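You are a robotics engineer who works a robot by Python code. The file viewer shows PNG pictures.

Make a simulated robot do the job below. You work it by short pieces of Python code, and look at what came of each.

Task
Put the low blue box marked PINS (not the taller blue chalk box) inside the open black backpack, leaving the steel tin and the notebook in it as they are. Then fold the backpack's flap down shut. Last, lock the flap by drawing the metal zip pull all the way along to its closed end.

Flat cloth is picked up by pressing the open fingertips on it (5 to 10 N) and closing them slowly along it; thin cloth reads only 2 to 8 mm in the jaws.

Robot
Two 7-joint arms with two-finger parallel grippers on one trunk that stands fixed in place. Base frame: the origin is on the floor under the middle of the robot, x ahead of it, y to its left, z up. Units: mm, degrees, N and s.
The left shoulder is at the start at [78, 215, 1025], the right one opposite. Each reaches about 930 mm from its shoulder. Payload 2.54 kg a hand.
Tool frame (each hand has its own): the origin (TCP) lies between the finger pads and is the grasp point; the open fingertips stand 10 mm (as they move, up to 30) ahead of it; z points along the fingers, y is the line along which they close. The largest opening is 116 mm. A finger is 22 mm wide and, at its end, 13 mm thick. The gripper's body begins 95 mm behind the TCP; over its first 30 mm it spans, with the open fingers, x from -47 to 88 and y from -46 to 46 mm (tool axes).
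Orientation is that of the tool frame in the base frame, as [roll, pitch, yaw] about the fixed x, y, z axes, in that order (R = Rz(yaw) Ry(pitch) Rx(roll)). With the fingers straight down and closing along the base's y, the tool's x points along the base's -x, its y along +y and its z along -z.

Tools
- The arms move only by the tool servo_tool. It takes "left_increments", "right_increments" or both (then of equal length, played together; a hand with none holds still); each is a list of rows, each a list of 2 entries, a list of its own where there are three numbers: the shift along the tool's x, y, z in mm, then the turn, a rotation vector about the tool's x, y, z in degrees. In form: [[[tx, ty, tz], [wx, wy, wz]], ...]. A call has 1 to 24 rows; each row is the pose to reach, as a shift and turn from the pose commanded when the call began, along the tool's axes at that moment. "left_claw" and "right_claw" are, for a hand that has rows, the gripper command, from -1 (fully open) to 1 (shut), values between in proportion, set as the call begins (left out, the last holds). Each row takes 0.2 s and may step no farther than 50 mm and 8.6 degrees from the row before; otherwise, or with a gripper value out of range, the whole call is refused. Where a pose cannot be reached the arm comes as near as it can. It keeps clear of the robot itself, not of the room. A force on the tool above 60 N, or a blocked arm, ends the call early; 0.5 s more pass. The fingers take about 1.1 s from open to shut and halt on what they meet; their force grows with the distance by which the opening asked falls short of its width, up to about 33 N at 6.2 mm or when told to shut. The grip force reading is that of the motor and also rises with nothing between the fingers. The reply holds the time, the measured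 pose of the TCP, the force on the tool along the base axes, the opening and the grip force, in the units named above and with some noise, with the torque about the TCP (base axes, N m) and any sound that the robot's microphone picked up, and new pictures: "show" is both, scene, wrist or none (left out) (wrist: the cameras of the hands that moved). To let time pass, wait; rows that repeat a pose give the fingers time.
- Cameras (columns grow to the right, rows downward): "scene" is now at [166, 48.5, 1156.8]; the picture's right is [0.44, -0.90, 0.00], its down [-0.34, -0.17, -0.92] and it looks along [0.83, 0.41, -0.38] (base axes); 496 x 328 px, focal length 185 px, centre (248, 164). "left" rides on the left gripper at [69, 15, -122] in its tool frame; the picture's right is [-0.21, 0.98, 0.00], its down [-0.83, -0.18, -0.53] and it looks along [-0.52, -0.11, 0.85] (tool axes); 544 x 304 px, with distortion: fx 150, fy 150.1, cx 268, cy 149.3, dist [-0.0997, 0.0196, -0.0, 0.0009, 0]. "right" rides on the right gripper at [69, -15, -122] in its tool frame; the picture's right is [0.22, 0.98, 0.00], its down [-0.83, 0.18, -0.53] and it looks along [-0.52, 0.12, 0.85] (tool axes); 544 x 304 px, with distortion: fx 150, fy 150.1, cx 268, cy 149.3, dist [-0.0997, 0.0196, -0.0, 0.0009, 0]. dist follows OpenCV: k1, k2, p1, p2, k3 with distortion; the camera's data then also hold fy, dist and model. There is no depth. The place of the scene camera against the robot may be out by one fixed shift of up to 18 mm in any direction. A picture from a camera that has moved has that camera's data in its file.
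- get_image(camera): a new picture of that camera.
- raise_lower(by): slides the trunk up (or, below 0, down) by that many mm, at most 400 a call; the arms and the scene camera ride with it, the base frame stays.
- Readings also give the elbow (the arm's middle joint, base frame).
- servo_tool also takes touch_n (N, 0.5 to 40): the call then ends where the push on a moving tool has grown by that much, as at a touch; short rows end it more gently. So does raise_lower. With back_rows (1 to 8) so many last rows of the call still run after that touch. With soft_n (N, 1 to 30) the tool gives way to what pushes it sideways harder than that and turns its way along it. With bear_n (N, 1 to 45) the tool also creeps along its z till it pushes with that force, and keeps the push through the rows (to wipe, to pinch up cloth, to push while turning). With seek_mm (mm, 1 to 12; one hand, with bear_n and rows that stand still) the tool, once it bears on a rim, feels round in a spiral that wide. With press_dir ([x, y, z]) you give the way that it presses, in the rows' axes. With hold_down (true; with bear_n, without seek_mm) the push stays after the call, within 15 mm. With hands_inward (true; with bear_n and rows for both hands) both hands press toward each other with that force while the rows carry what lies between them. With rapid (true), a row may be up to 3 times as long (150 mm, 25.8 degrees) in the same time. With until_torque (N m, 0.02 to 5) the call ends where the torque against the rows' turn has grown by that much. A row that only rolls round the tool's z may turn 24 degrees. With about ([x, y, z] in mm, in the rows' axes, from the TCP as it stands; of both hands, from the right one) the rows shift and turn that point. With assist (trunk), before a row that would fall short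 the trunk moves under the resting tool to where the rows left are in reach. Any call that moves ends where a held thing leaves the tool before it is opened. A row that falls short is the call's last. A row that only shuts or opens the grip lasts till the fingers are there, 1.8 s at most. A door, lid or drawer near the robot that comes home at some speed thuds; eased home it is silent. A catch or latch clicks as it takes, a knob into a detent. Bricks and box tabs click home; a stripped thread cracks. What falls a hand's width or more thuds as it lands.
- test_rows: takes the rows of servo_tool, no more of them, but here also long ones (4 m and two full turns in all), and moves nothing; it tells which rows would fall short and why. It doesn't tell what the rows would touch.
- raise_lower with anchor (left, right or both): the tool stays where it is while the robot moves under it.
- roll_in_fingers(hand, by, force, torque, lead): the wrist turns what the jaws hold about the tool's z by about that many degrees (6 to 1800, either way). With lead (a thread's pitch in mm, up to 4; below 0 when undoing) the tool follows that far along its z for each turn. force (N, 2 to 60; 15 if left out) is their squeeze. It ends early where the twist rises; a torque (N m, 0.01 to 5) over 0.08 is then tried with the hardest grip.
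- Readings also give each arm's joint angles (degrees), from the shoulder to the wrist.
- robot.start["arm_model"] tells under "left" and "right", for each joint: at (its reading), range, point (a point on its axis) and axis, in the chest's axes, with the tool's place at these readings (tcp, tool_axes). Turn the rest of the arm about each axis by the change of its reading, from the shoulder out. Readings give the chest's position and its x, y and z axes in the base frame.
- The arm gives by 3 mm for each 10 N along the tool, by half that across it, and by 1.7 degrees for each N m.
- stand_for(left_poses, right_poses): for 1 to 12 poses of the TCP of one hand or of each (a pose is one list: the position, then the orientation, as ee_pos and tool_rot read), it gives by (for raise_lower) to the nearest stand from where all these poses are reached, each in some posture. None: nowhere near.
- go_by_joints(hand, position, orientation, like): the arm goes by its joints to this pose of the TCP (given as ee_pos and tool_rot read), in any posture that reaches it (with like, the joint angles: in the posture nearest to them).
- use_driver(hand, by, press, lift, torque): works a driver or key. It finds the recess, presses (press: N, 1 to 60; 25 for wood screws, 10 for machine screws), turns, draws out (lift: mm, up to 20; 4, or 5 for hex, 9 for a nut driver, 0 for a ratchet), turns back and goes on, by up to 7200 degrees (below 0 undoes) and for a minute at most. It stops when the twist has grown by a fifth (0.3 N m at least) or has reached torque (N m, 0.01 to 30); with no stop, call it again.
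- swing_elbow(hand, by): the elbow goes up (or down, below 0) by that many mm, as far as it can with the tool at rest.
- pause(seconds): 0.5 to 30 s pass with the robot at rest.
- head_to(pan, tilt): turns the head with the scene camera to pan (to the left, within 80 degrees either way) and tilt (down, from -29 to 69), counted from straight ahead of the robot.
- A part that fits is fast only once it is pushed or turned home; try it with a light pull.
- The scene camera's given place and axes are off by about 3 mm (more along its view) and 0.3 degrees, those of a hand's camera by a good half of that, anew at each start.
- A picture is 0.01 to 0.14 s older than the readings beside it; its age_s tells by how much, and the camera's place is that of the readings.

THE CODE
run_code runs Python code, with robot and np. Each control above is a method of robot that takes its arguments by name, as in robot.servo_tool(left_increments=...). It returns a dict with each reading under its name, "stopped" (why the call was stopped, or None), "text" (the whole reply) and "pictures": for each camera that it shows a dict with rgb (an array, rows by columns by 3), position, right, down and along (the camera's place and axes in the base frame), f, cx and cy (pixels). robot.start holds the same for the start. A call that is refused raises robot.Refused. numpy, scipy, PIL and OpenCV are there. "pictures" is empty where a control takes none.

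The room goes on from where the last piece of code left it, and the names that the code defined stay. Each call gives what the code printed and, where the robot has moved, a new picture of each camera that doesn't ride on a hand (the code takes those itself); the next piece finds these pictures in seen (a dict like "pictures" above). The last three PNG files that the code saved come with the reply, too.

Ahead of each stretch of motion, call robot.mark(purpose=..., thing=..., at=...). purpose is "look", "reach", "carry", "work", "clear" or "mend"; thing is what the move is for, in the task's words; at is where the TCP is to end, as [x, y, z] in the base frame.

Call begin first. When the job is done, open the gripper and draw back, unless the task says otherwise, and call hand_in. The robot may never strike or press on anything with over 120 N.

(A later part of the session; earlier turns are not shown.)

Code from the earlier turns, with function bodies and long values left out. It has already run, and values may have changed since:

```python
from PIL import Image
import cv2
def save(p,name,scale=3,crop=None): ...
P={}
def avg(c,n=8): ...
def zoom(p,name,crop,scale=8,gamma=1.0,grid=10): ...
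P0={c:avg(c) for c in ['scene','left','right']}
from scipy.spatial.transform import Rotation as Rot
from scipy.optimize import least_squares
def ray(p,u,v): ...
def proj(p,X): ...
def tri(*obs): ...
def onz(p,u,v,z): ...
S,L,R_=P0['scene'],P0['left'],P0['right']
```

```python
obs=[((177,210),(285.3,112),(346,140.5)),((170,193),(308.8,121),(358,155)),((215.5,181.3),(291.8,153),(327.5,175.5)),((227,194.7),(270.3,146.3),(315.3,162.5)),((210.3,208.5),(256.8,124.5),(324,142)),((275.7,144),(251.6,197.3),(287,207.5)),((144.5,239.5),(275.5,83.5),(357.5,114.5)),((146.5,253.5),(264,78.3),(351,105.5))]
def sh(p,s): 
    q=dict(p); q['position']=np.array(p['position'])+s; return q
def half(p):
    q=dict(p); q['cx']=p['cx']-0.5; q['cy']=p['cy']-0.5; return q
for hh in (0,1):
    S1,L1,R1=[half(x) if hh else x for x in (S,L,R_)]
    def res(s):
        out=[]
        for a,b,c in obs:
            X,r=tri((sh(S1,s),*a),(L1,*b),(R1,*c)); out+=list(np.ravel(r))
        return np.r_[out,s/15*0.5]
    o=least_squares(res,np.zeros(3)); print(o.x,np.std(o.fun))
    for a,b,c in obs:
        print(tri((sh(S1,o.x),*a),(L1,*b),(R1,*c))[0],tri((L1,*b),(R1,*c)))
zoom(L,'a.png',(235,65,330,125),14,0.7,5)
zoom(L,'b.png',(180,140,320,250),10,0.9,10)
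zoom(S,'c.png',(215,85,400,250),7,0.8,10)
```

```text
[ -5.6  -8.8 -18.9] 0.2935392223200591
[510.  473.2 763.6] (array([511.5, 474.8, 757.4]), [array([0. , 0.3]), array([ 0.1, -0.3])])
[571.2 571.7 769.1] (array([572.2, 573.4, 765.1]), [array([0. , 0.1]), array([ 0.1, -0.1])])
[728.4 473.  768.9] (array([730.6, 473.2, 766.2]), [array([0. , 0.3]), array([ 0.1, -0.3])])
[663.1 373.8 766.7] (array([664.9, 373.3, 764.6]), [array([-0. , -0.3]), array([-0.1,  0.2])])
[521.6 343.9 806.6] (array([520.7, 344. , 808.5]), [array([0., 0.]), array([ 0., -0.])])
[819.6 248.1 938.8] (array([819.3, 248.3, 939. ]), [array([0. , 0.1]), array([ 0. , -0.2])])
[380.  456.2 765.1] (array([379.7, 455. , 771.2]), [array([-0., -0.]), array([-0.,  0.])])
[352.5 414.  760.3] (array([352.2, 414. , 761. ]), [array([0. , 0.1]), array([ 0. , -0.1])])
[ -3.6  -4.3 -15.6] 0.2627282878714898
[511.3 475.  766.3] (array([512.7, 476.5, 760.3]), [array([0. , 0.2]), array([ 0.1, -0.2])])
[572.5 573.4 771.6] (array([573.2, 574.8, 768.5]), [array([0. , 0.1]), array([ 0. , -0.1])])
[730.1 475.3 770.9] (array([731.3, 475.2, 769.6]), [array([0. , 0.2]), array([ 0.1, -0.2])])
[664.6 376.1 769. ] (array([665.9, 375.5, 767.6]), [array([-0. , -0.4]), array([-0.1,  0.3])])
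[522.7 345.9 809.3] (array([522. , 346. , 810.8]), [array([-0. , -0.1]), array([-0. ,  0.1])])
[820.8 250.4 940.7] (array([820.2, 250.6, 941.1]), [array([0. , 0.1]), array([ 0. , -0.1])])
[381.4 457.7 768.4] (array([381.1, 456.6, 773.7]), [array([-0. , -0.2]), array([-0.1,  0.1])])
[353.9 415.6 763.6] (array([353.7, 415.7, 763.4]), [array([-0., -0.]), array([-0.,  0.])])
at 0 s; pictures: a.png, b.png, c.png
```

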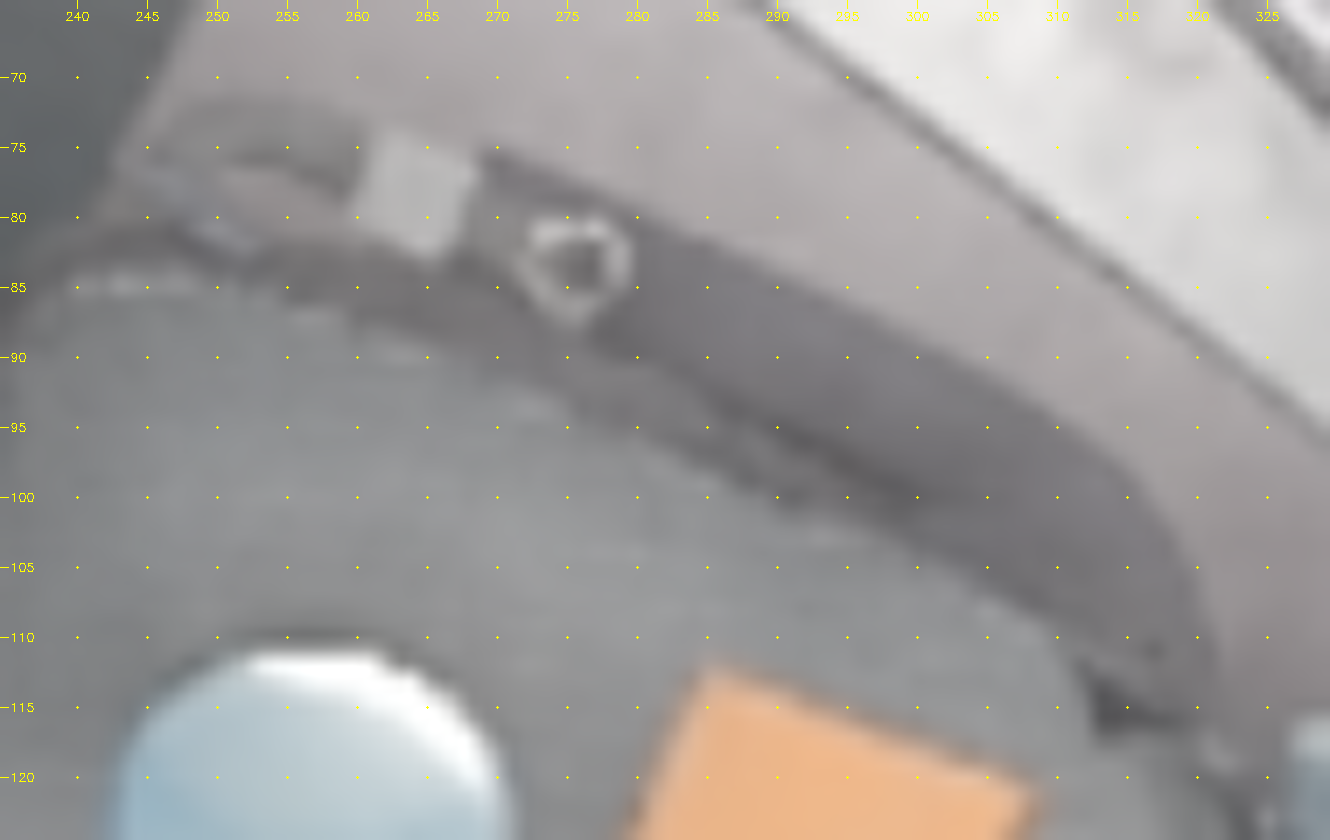

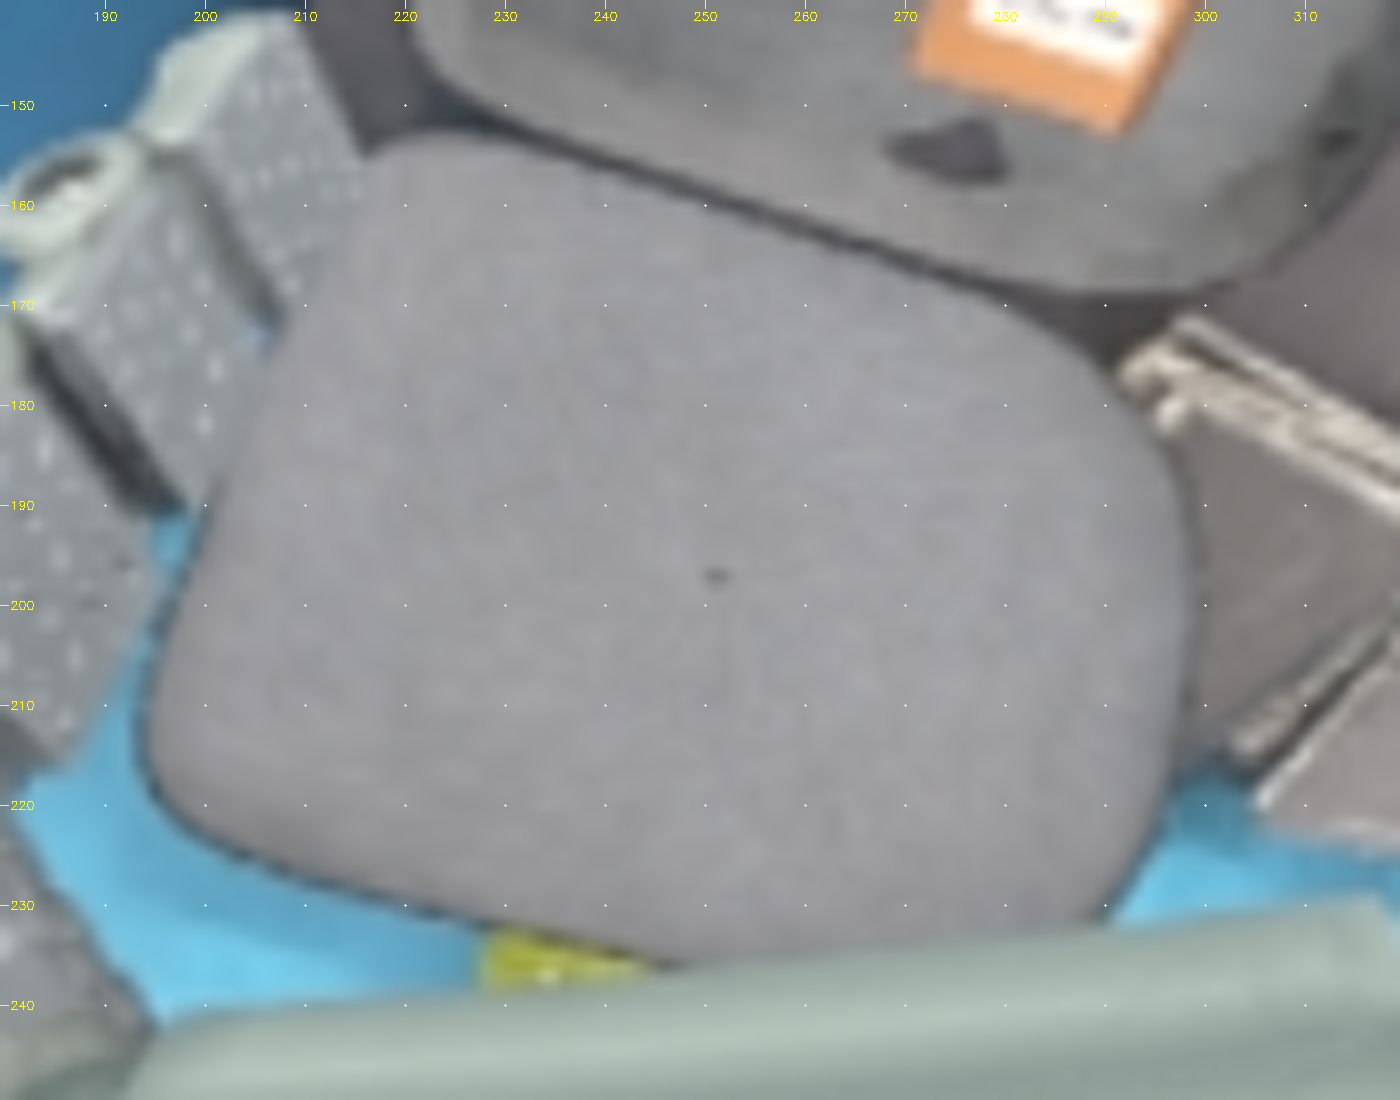

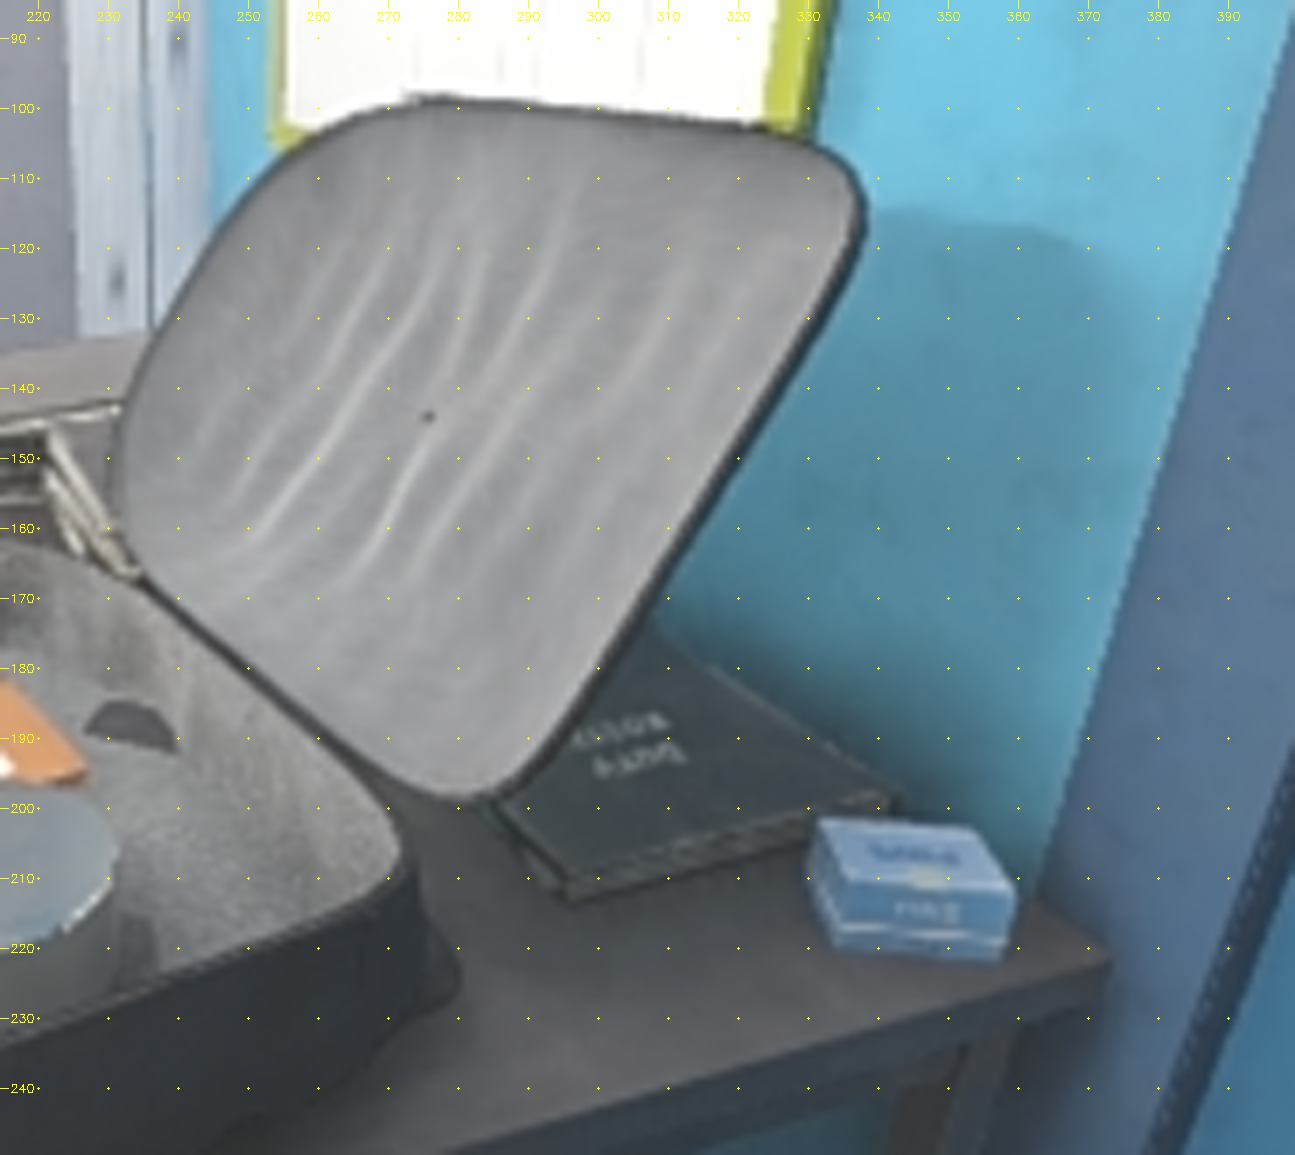

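```python
SH=np.array([-3.6,-4.3,-15.6])
def fix(p,c):
    q=half(p)
    if c=='scene': q=sh(q,SH)
    return q
S,L,R_=[fix(P0[c],c) for c in ['scene','left','right']]
def ortho(p,O,U,V,ur,vr,s=2,gamma=0.7,grid=50):
    us=np.arange(ur[0],ur[1],1/s);vs=np.arange(vr[1],vr[0],-1/s)
    uu,vv=np.meshgrid(us,vs)
    X=np.array(O)+uu[...,None]*np.array(U)+vv[...,None]*np.array(V)
    px=proj(p,X.reshape(-1,3)).reshape(uu.shape+(2,)).astype(np.float32)
    a=255*(np.clip(np.asarray(p['rgb'],np.float32),0,255)/255)**gamma
    a=cv2.remap(a.astype(np.float32),px[...,0],px[...,1],cv2.INTER_CUBIC)
    a=np.ascontiguousarray(np.clip(a,0,255).astype(np.uint8))
    if grid:
        for u in range(int(np.ceil(ur[0]/grid))*grid,int(ur[1]),grid):
            cv2.putText(a,str(u),(int((u-ur[0])*s)-10,12),cv2.FONT_HERSHEY_SIMPLEX,0.4,(255,255,0),1)
            for v in range(int(np.ceil(vr[0]/grid))*grid,int(vr[1]),grid):
                cv2.circle(a,(int((u-ur[0])*s),int((vr[1]-v)*s)),1,(255,255,0),-1)
        for v in range(int(np.ceil(vr[0]/grid))*grid,int(vr[1]),grid):
            cv2.putText(a,str(v),(2,int((vr[1]-v)*s)+4),cv2.FONT_HERSHEY_SIMPLEX,0.4,(255,255,0),1)
    return a
print('desk corner',tri((S,373.5,221),(R_,221,159)))
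print('box tl far',tri((S,331.3,201.3),(R_,244.5,168.8)))
print('box tr far',tri((S,353.7,202.7),(R_,230,169.8)))
print('box bl near',tri((S,333.5,220.3),(R_,243,156.3)))
print('box br near',tri((S,357.5,222),(R_,228.5,157)))
print('slider',tri((S,149,238),(L,250,81),(R_,352,107)))
print('pull tip',tri((S,147,251),(L,244,76.5),(R_,348,99)))
for z in (750,755,760):
    print(z,[onz(S,*q,z) for q in [(333.5,220.3),(357.5,222),(329.7,210),(373.5,221),(362.5,213.5),(93,303)]])
for z in (785,790,795):
    print(z,[onz(S,*q,z) for q in [(331.3,201.3),(353.7,202.7),(359.5,211.8),(335.3,210.3)]])
ims=[ortho(p,[0,0,835],[1,0,0],[0,1,0],(250,850),(100,700),1.0) for p in (S,L,R_)]
Image.fromarray(np.hstack(ims)).save('a.png')
zoom(R_,'b.png',(205,140,275,195),18,0.8,5)
```

```text
desk corner (array([750.5, -99.5, 757.8]), [array([-0.3, -0.1]), array([-0.1, -0.1])])
box tl far (array([767.9,  26.7, 781.9]), [array([-0.4, -0.1]), array([-0.2, -0.1])])
box tr far (array([789.8, -43.3, 783.2]), [array([0.3, 0.1]), array([0.2, 0. ])])
box bl near (array([721.4,   9.3, 741.8]), [array([0.1, 0. ]), array([ 0.1, -0. ])])
box br near (array([737.5, -60.8, 747.9]), [array([0.9, 0.3]), array([0.5, 0.1])])
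slider (array([344. , 369.9, 843.5]), [array([-0.1, -0.7]), array([0.3, 0.3]), array([-0.3, -0.6])])
pull tip (array([324. , 350.9, 832.8]), [array([0.6, 0.1]), array([-0.1, -0.1]), array([0.3, 0.1])])
750 [array([710. ,  10.2, 750. ]), array([734.6, -57.8, 750. ]), array([762.2,  25.1, 750. ]), array([ 762.4, -103.3,  750. ]), array([790.2, -74.8, 750. ]), array([235.9, 418.3, 750. ])]
755 [array([703. ,  10.6, 755. ]), array([727.3, -56.5, 755. ]), array([754.5,  25.3, 755. ]), array([ 754.7, -101.4,  755. ]), array([782.2, -73.3, 755. ]), array([235. , 413.5, 755. ])]
760 [array([696. ,  11.1, 760. ]), array([720. , -55.2, 760. ]), array([746.9,  25.5, 760. ]), array([747.1, -99.5, 760. ]), array([774.2, -71.8, 760. ]), array([234.1, 408.8, 760. ])]
785 [array([762.5,  25.6, 785. ]), array([786.8, -41.9, 785. ]), array([739.6, -56.4, 785. ]), array([714.6,  11. , 785. ])]
790 [array([754.1,  25.8, 790. ]), array([778. , -40.7, 790. ]), array([731.5, -55. , 790. ]), array([706.9,  11.4, 790. ])]
795 [array([745.7,  26.1, 795. ]), array([769.2, -39.5, 795. ]), array([723.4, -53.6, 795. ]), array([699.1,  11.9, 795. ])]
at 0 s; pictures: a.png, b.png
```

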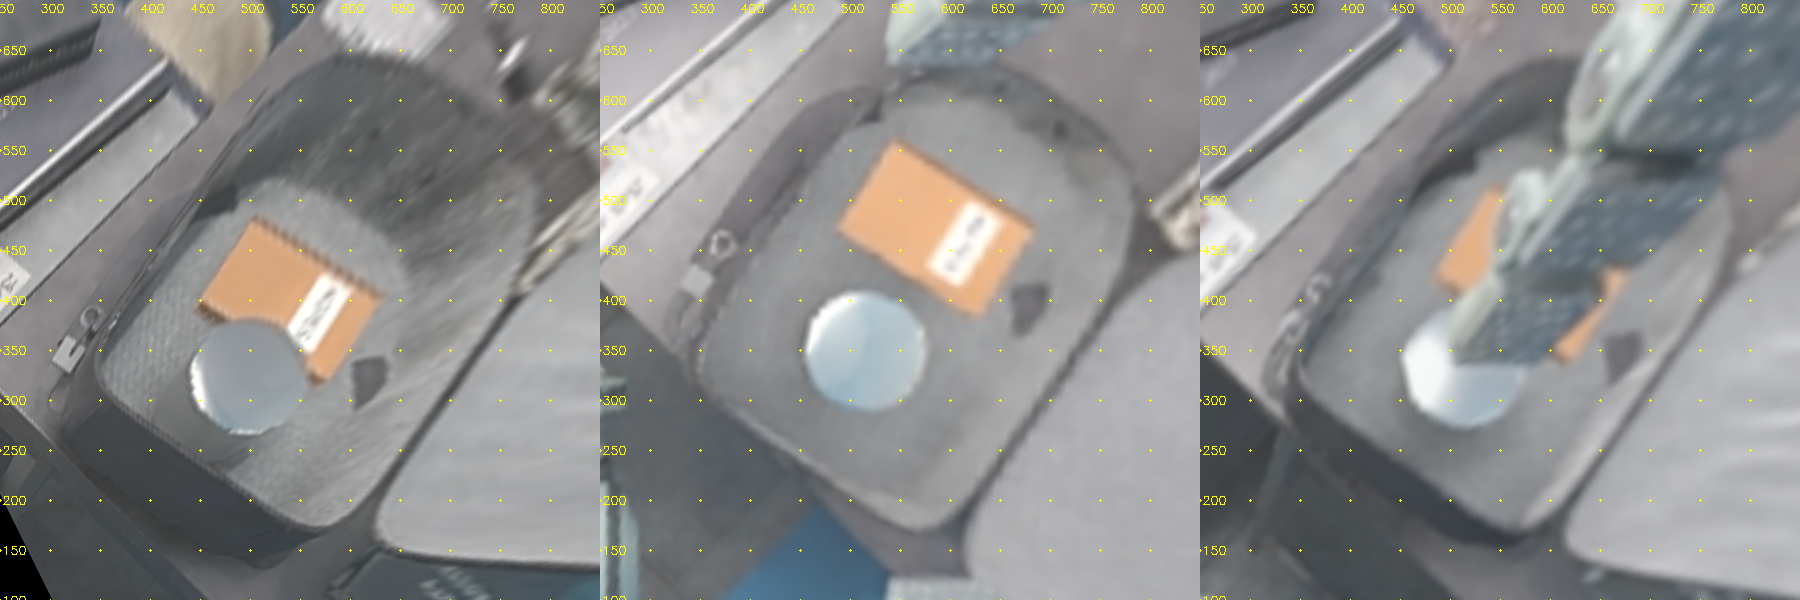

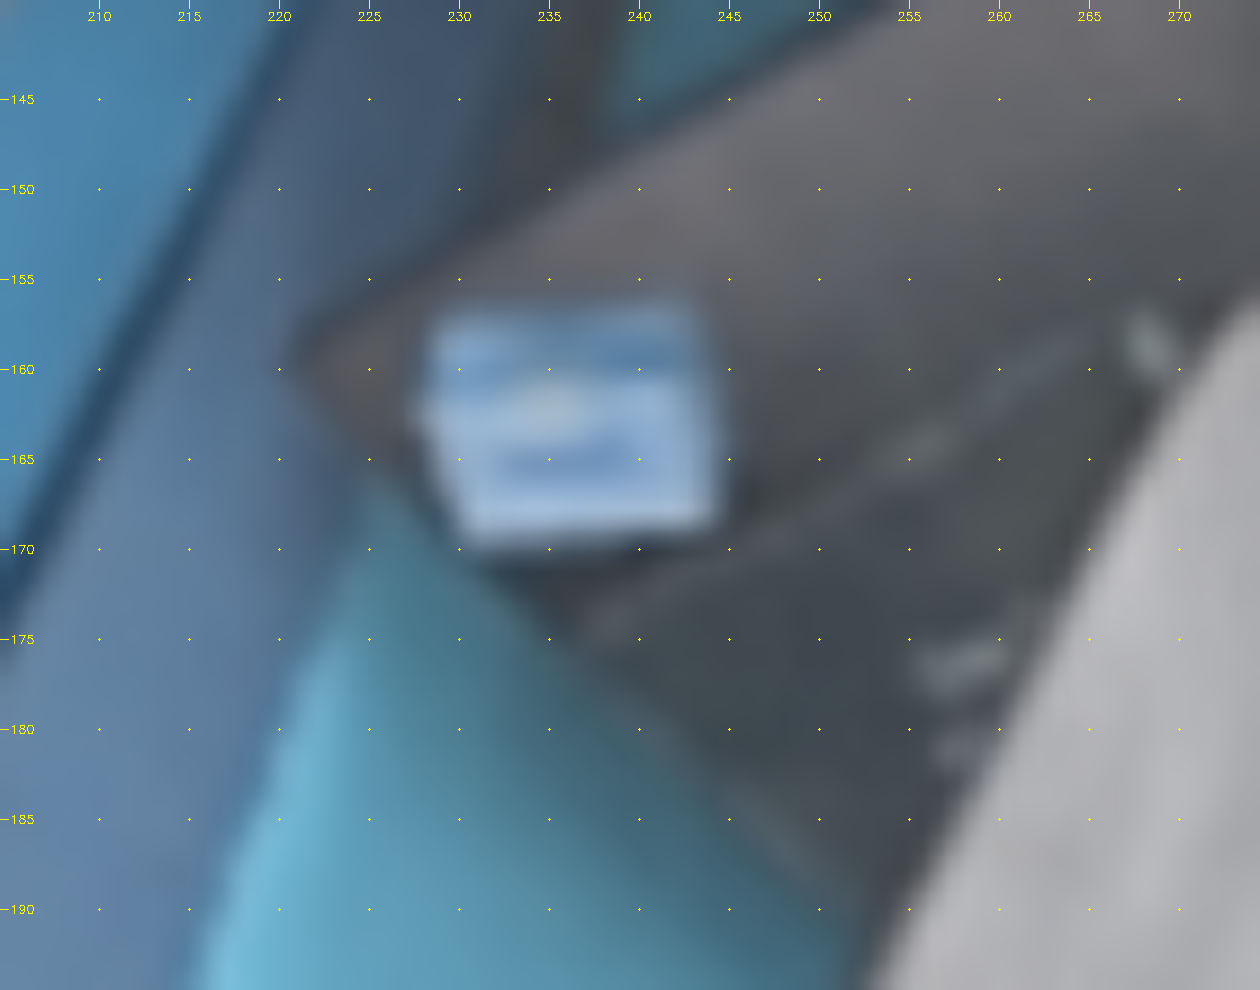

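```python
def Rm(rpy): return Rot.from_euler('xyz',rpy,degrees=True).as_matrix()
def totool(p,pos,rpy):
    R=Rm(rpy);q=dict(p);q['position']=R.T@(np.array(p['position'])-pos)
    for k in ('right','down','along'): q[k]=R.T@np.array(p[k])
    return q
def mirror(p):
    q=dict(p)
    for k in ('position','right','down','along'): q[k]=np.array(p[k])*[1,-1,1]
    return q
st=robot.start
Lt=totool(L,np.array(st['left_ee_pos']),st['left_tool_rot']); Rt=totool(R_,np.array(st['right_ee_pos']),st['right_tool_rot'])
print(Lt['position'],Rt['position'])
f3=lambda x,y:((x+0.5)/3-0.5,(y+0.5)/3-0.5)
for nm,a,b in [('k3',(451,606),(1207,489)),('k2',(512,528),(1124,423)),('k1',(557,475),(1065,376)),('tip',(630,424),(984,353))]:
    print(nm,tri((Lt,*f3(*b)),(mirror(Lt),*f3(*a))))
zoom(L,'a.png',(130,105,430,290),5,1,10)
zoom(R_,'b.png',(60,0,300,250),5,0.8,10)
zoom(S,'c.png',(240,0,496,328),4,0.8,20)
```

```text
[  69.6   15.6 -122. ] [  67.7  -15.8 -121.7]
k3 (array([ 12.3,  72.8, -66.1]), [array([-0. , -0.2]), array([-0. ,  0.1])])
k2 (array([ 11.6,  72.8, -41.4]), [array([-0.1, -0.6]), array([0. , 0.5])])
k1 (array([ 12. ,  71.2, -18.5]), [array([0.1, 0.4]), array([-0.1, -0.3])])
tip (array([ 7.1, 61.9, 16.2]), [array([0., 0.]), array([-0., -0.])])
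at 0 s; pictures: a.png, b.png, c.png
```

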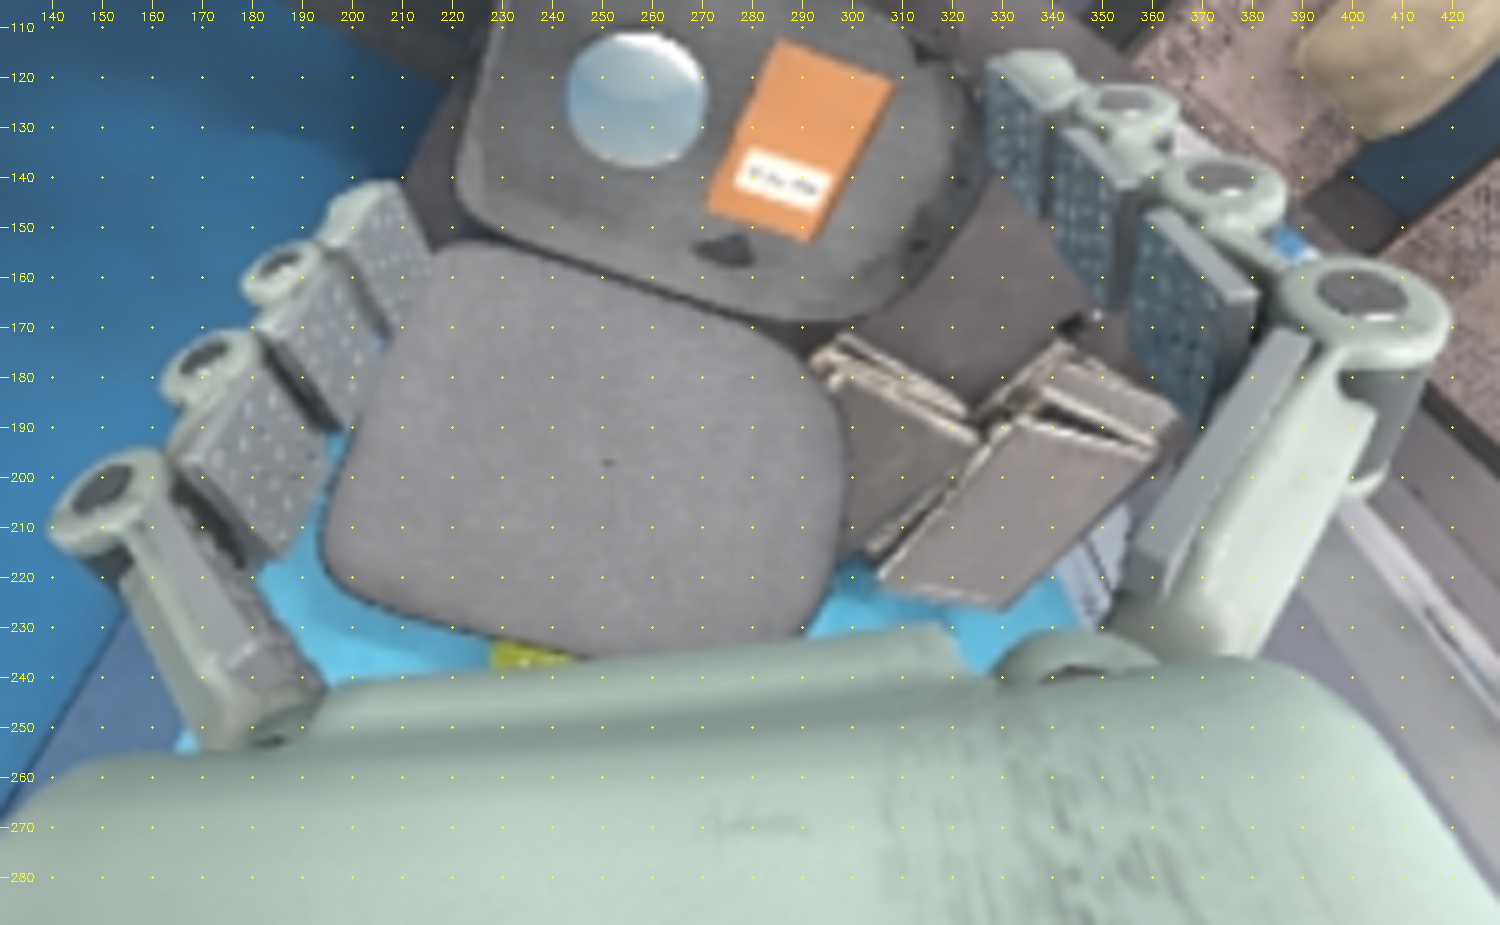

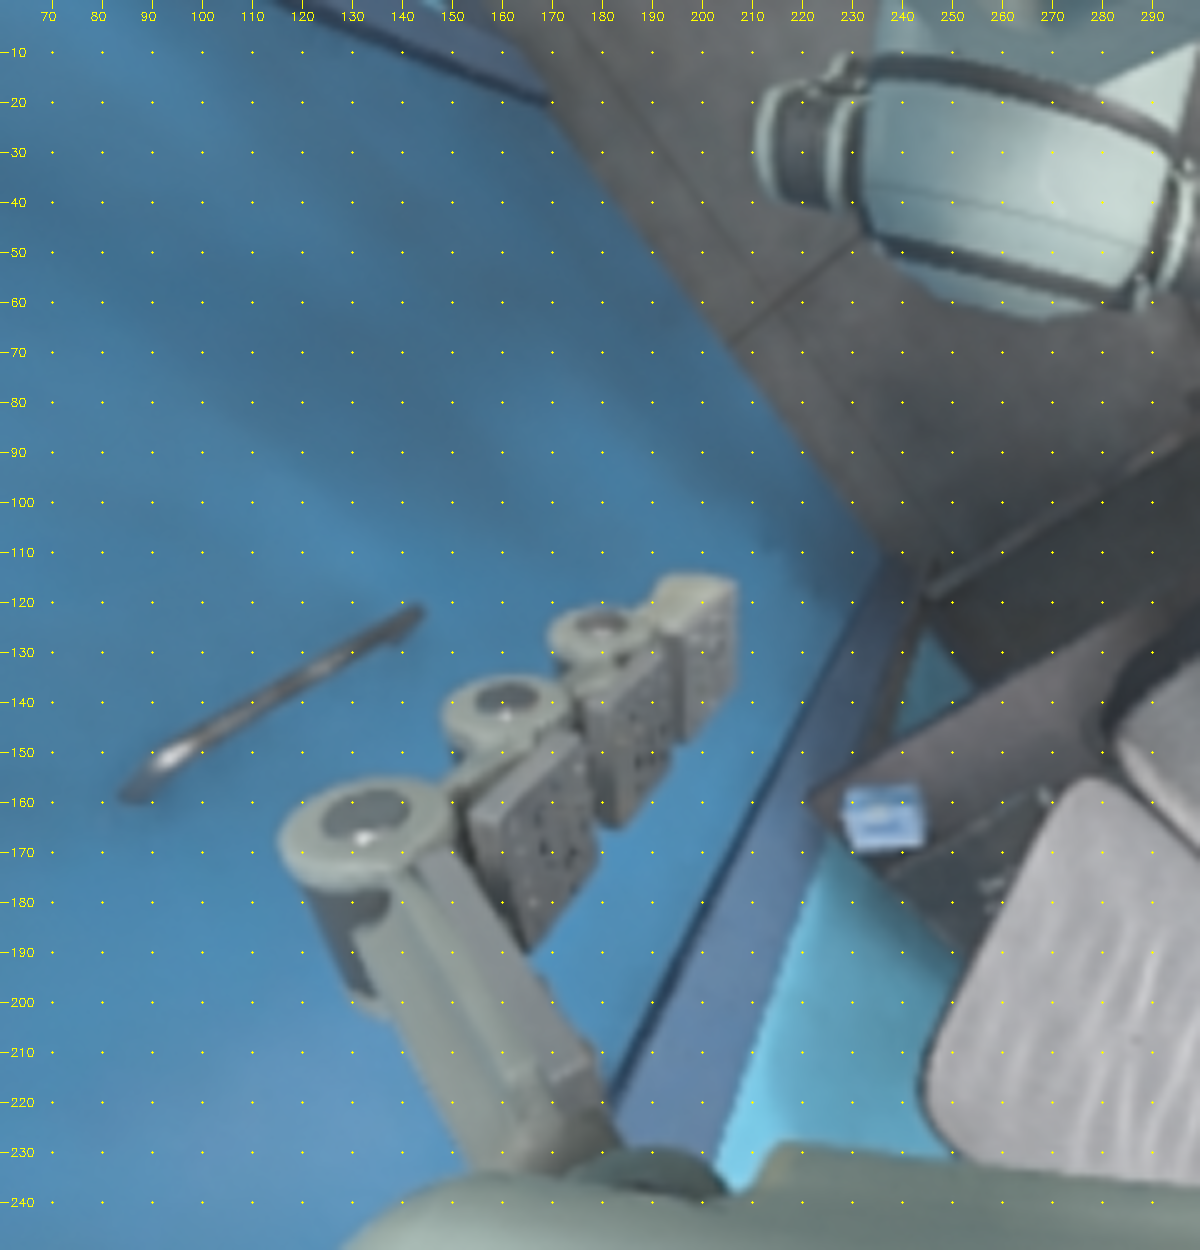

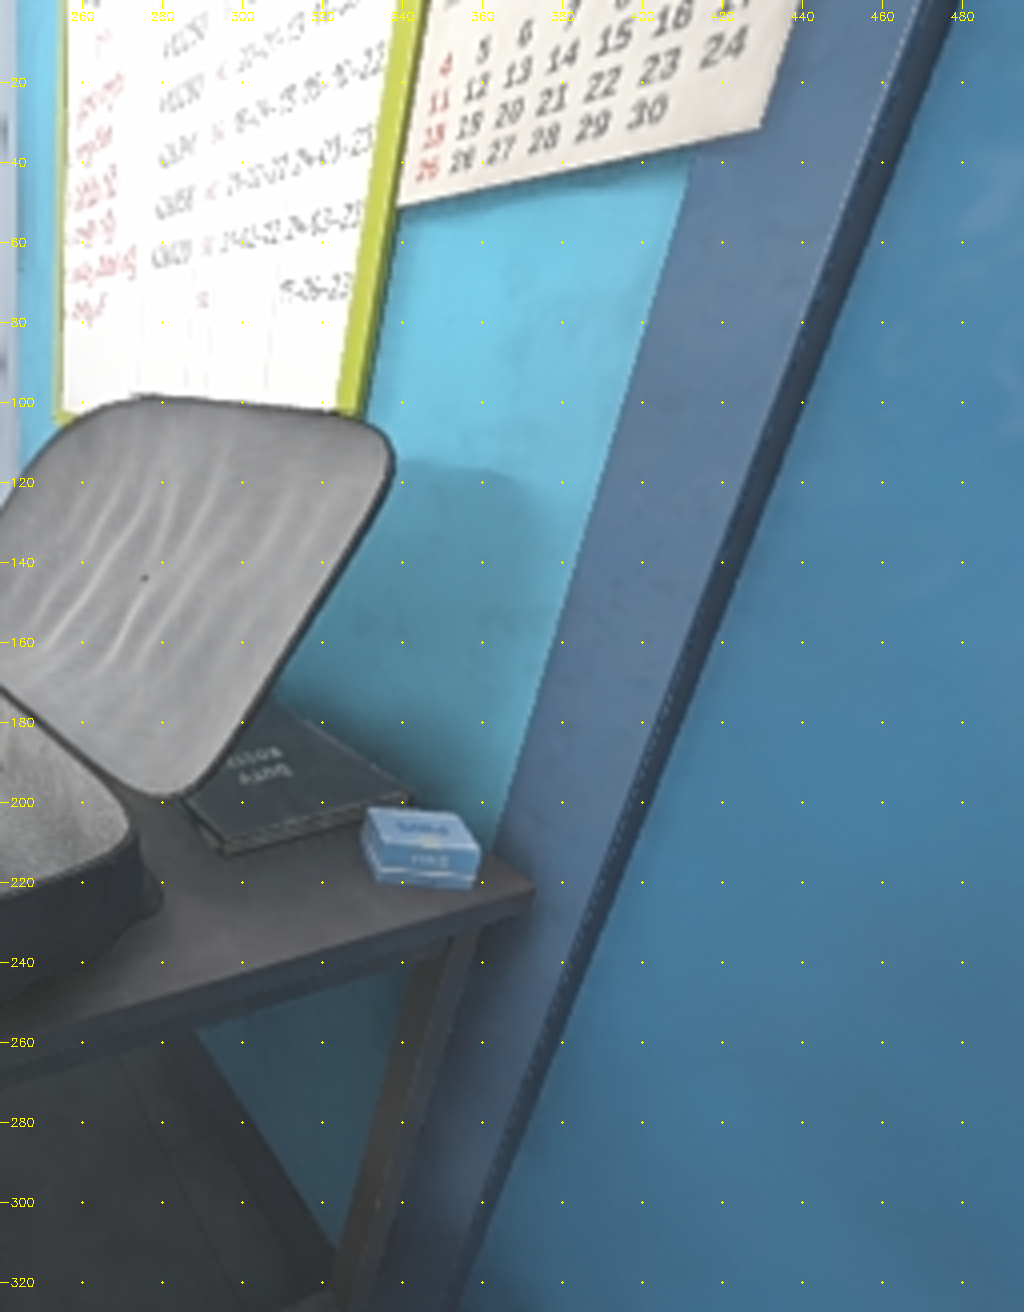

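```python
print('handle top',tri((L,*f3(216,606)),(R_,85,159)))
print('handle bot',tri((L,*f3(345,510)),(R_,144,122)))
# vertical edge between the teal wall and the door frame
def vline(obs):
    def res(xy):
        out=[]
        for p,u,v in obs:
            o,d=ray(p,u,v); n=np.array([-d[1],d[0]]);n/=np.linalg.norm(n); out.append(n@(xy-o[:2]))
        return out
    o=least_squares(res,[800,-80]);return o.x,o.fun
print(vline([(S,363.5,211),(S,412.5,38),(R_,224.5,169),(R_,203,232),(L,166,252)]))
print('floor line',[onz(R_,*q,0) for q in [(171,21),(236,111),(205,69)]])
# rim
rimS=[(152,224),(150,200),(149.5,185),(153,176),(165,170),(185,164.5),(205,161.3),(220,162.5),(235,167.5),(250,181),(265,194.5),(271.8,205),(268,212.5),(250,219),(225,228.5),(200,238),(180,245),(168,246.8),(158,242.5)]
rimL=[(230,151.3),(250,159.3),(270,165.7),(290,168.7),(305,167),(315,159.5),(325,143),(221,143),(222,130),(227,110),(232,93),(238,85),(250,84.5),(270,90.5),(290,98.5)]
rimR=[(283,147),(290,138),(310,122),(330,107.5),(339,104),(290,160),(310,179.5),(328,190.5),(376,160),(373,171)]
import matplotlib; matplotlib.use('Agg'); import matplotlib.pyplot as plt
fig,ax=plt.subplots(1,3,figsize=(18,7))
for a,z in zip(ax,(835,842,850)):
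    for p,pts,c in ((S,rimS,'r'),(L,rimL,'g'),(R_,rimR,'b')):
        Q=np.array([onz(p,*q,z) for q in pts]);a.plot(Q[:,0],Q[:,1],c+'.'+('-' if c=='r' else ''))
    a.set_aspect('equal');a.grid();a.set_title(z)
plt.tight_layout();plt.savefig('a.png')
```

```text
handle top (array([ 544.7, -359.9, 1106.1]), [array([-0.6,  1.2]), array([ 1.2, -1.5])])
handle bot (array([ 529.5, -334.1,  927.5]), [array([-0.3, -1.9]), array([-0.6,  2.5])])
(array([809.2, -76.9]), array([ 2.2,  0.6, -0.6, -2.2,  0.1]))
floor line [array([ 150.9, -728.6,    0. ]), array([ 759.7, -155.1,    0. ]), array([ 446.9, -455.6,    0. ])]
Traceback (most recent call last):
  File "code7", line 18, in <module>
    import matplotlib; matplotlib.use('Agg'); import matplotlib.pyplot as plt
    ^^^^^^^^^^^^^^^^^
ModuleNotFoundError: No module named 'matplotlib'
at 0 s; pictures: none, as the robot has not moved
```

```python
def plot(sets,xr,yr,s=1,grid=50):
    a=np.full((int((yr[1]-yr[0])*s),int((xr[1]-xr[0])*s),3),255,np.uint8)
    T=lambda q:(int((q[0]-xr[0])*s),int((yr[1]-q[1])*s))
    for x in range(int(np.ceil(xr[0]/grid))*grid,xr[1],grid):
        cv2.line(a,T((x,yr[0])),T((x,yr[1])),(220,220,220),1);cv2.putText(a,str(x),(T((x,0))[0]-10,12),0,0.35,(0,0,0))
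    for y in range(int(np.ceil(yr[0]/grid))*grid,yr[1],grid):
        cv2.line(a,T((xr[0],y)),T((xr[1],y)),(220,220,220),1);cv2.putText(a,str(y),(2,T((0,y))[1]),0,0.35,(0,0,0))
    for Q,c,line in sets:
        for i,q in enumerate(Q):
            cv2.circle(a,T(q),2,c,-1)
            if line and i: cv2.line(a,T(Q[i-1]),T(q),c,1)
    return a
ims=[]
for z in (835,842,850):
    ims.append(plot([(np.array([onz(p,*q,z) for q in pts]),c,c[0]>0) for p,pts,c in ((S,rimS,(255,0,0)),(L,rimL,(0,160,0)),(R_,rimR,(0,0,255)))],(280,830),(120,680),1.1))
Image.fromarray(np.hstack(ims)).save('a.png')
# hinge line
hs=[(S,238,170),(S,250,180.3),(S,262,190.7),(L,235,153.8),(L,250,159.2),(L,270,165.7),(R_,290,160),(R_,300,169.5),(R_,312,181.5)]
def res(x):
    th=x[0];u=np.array([np.cos(th),np.sin(th),0]);w=np.array([-u[1],u[0],0]);P_=w*x[1]+[0,0,x[2]]
    out=[]
    for p,a,b in hs:
        o,d=ray(p,a,b);n=np.cross(d,u);n/=np.linalg.norm(n);out.append(n@(P_-o))
    return out
o=least_squares(res,[1,-400,840]);print(np.degrees(o.x[0]),o.x,o.fun)
th=o.x[0];U=np.array([np.cos(th),np.sin(th),0]);W=np.array([-U[1],U[0],0]);Z=np.array([0,0,1.])
H0=W*o.x[1]+U*(U@[820.8,250.4,0]);HZ=o.x[2]
def bag(X): X=np.array(X,float)-H0; return np.stack([X@U,X@W,X[...,2]],-1)
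def world(u,w,z): return H0+u*U+w*W+z*Z
print(H0,bag([820.8,250.4,940.7]),bag([344,370,843]),bag([324,351,833]),bag([522.7,346,809]))
flS=[(272,196),(280,198.5),(290,194),(300,180),(320,147),(335,123),(338.3,113),(333,106),(320,102),(295,99.7),(275,98.7),(260,103.5),(247,115),(238,131),(232,145),(231,157),(234,166)]
flL=[(222,152.5),(203,183),(196,202),(193.3,212),(196,220.5),(210,227.5),(230,233),(246,236),(291,230),(297,216),(299,200),(296,184),(288,174)]
flR=[(277,154.5),(268,165),(255,190),(245.5,210),(244,220),(250,230),(319.5,234),(324,216),(322,199)]
ims=[]
for ang in (135,140,145):
    a=np.radians(ang);e=np.cos(a)*W+np.sin(a)*Z;n=np.cross(U,e);O=H0+HZ*Z
    sets=[]
    for p,pts,c in ((S,flS,(255,0,0)),(L,flL,(0,160,0)),(R_,flR,(0,0,255))):
        Q=[]
        for q in pts:
            o_,d=ray(p,*q);X=o_+d*((O-o_)@n)/(d@n);Q.append([(X-O)@U,(X-O)@e])
        sets.append((Q,c,c[0]>0))
    sets.append((bag(np.array([onz(S,*q,HZ) for q in rimS])),(0,0,0),True))
    ims.append(plot(sets,(-270,270),(-30,380),1.1))
Image.fromarray(np.hstack(ims)).save('b.png')
Image.fromarray(ortho(L,H0+760*Z,U,W,(-280,280),(-50,420),2.4)).save('c.png')
```

```text
54.36035474965393 [   0.9 -378.3  848.5] [ 0.5  0.7  1.1 -0.7 -1.9 -0.7 -0.2  0.9  0.2]
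[704.7 333.7   0. ] [   0.  -142.9  940.7] [-180.6  314.3  843. ] [-207.7  319.5  833. ] [-96.  155.1 809. ]
at 0 s; pictures: a.png, b.png, c.png
```

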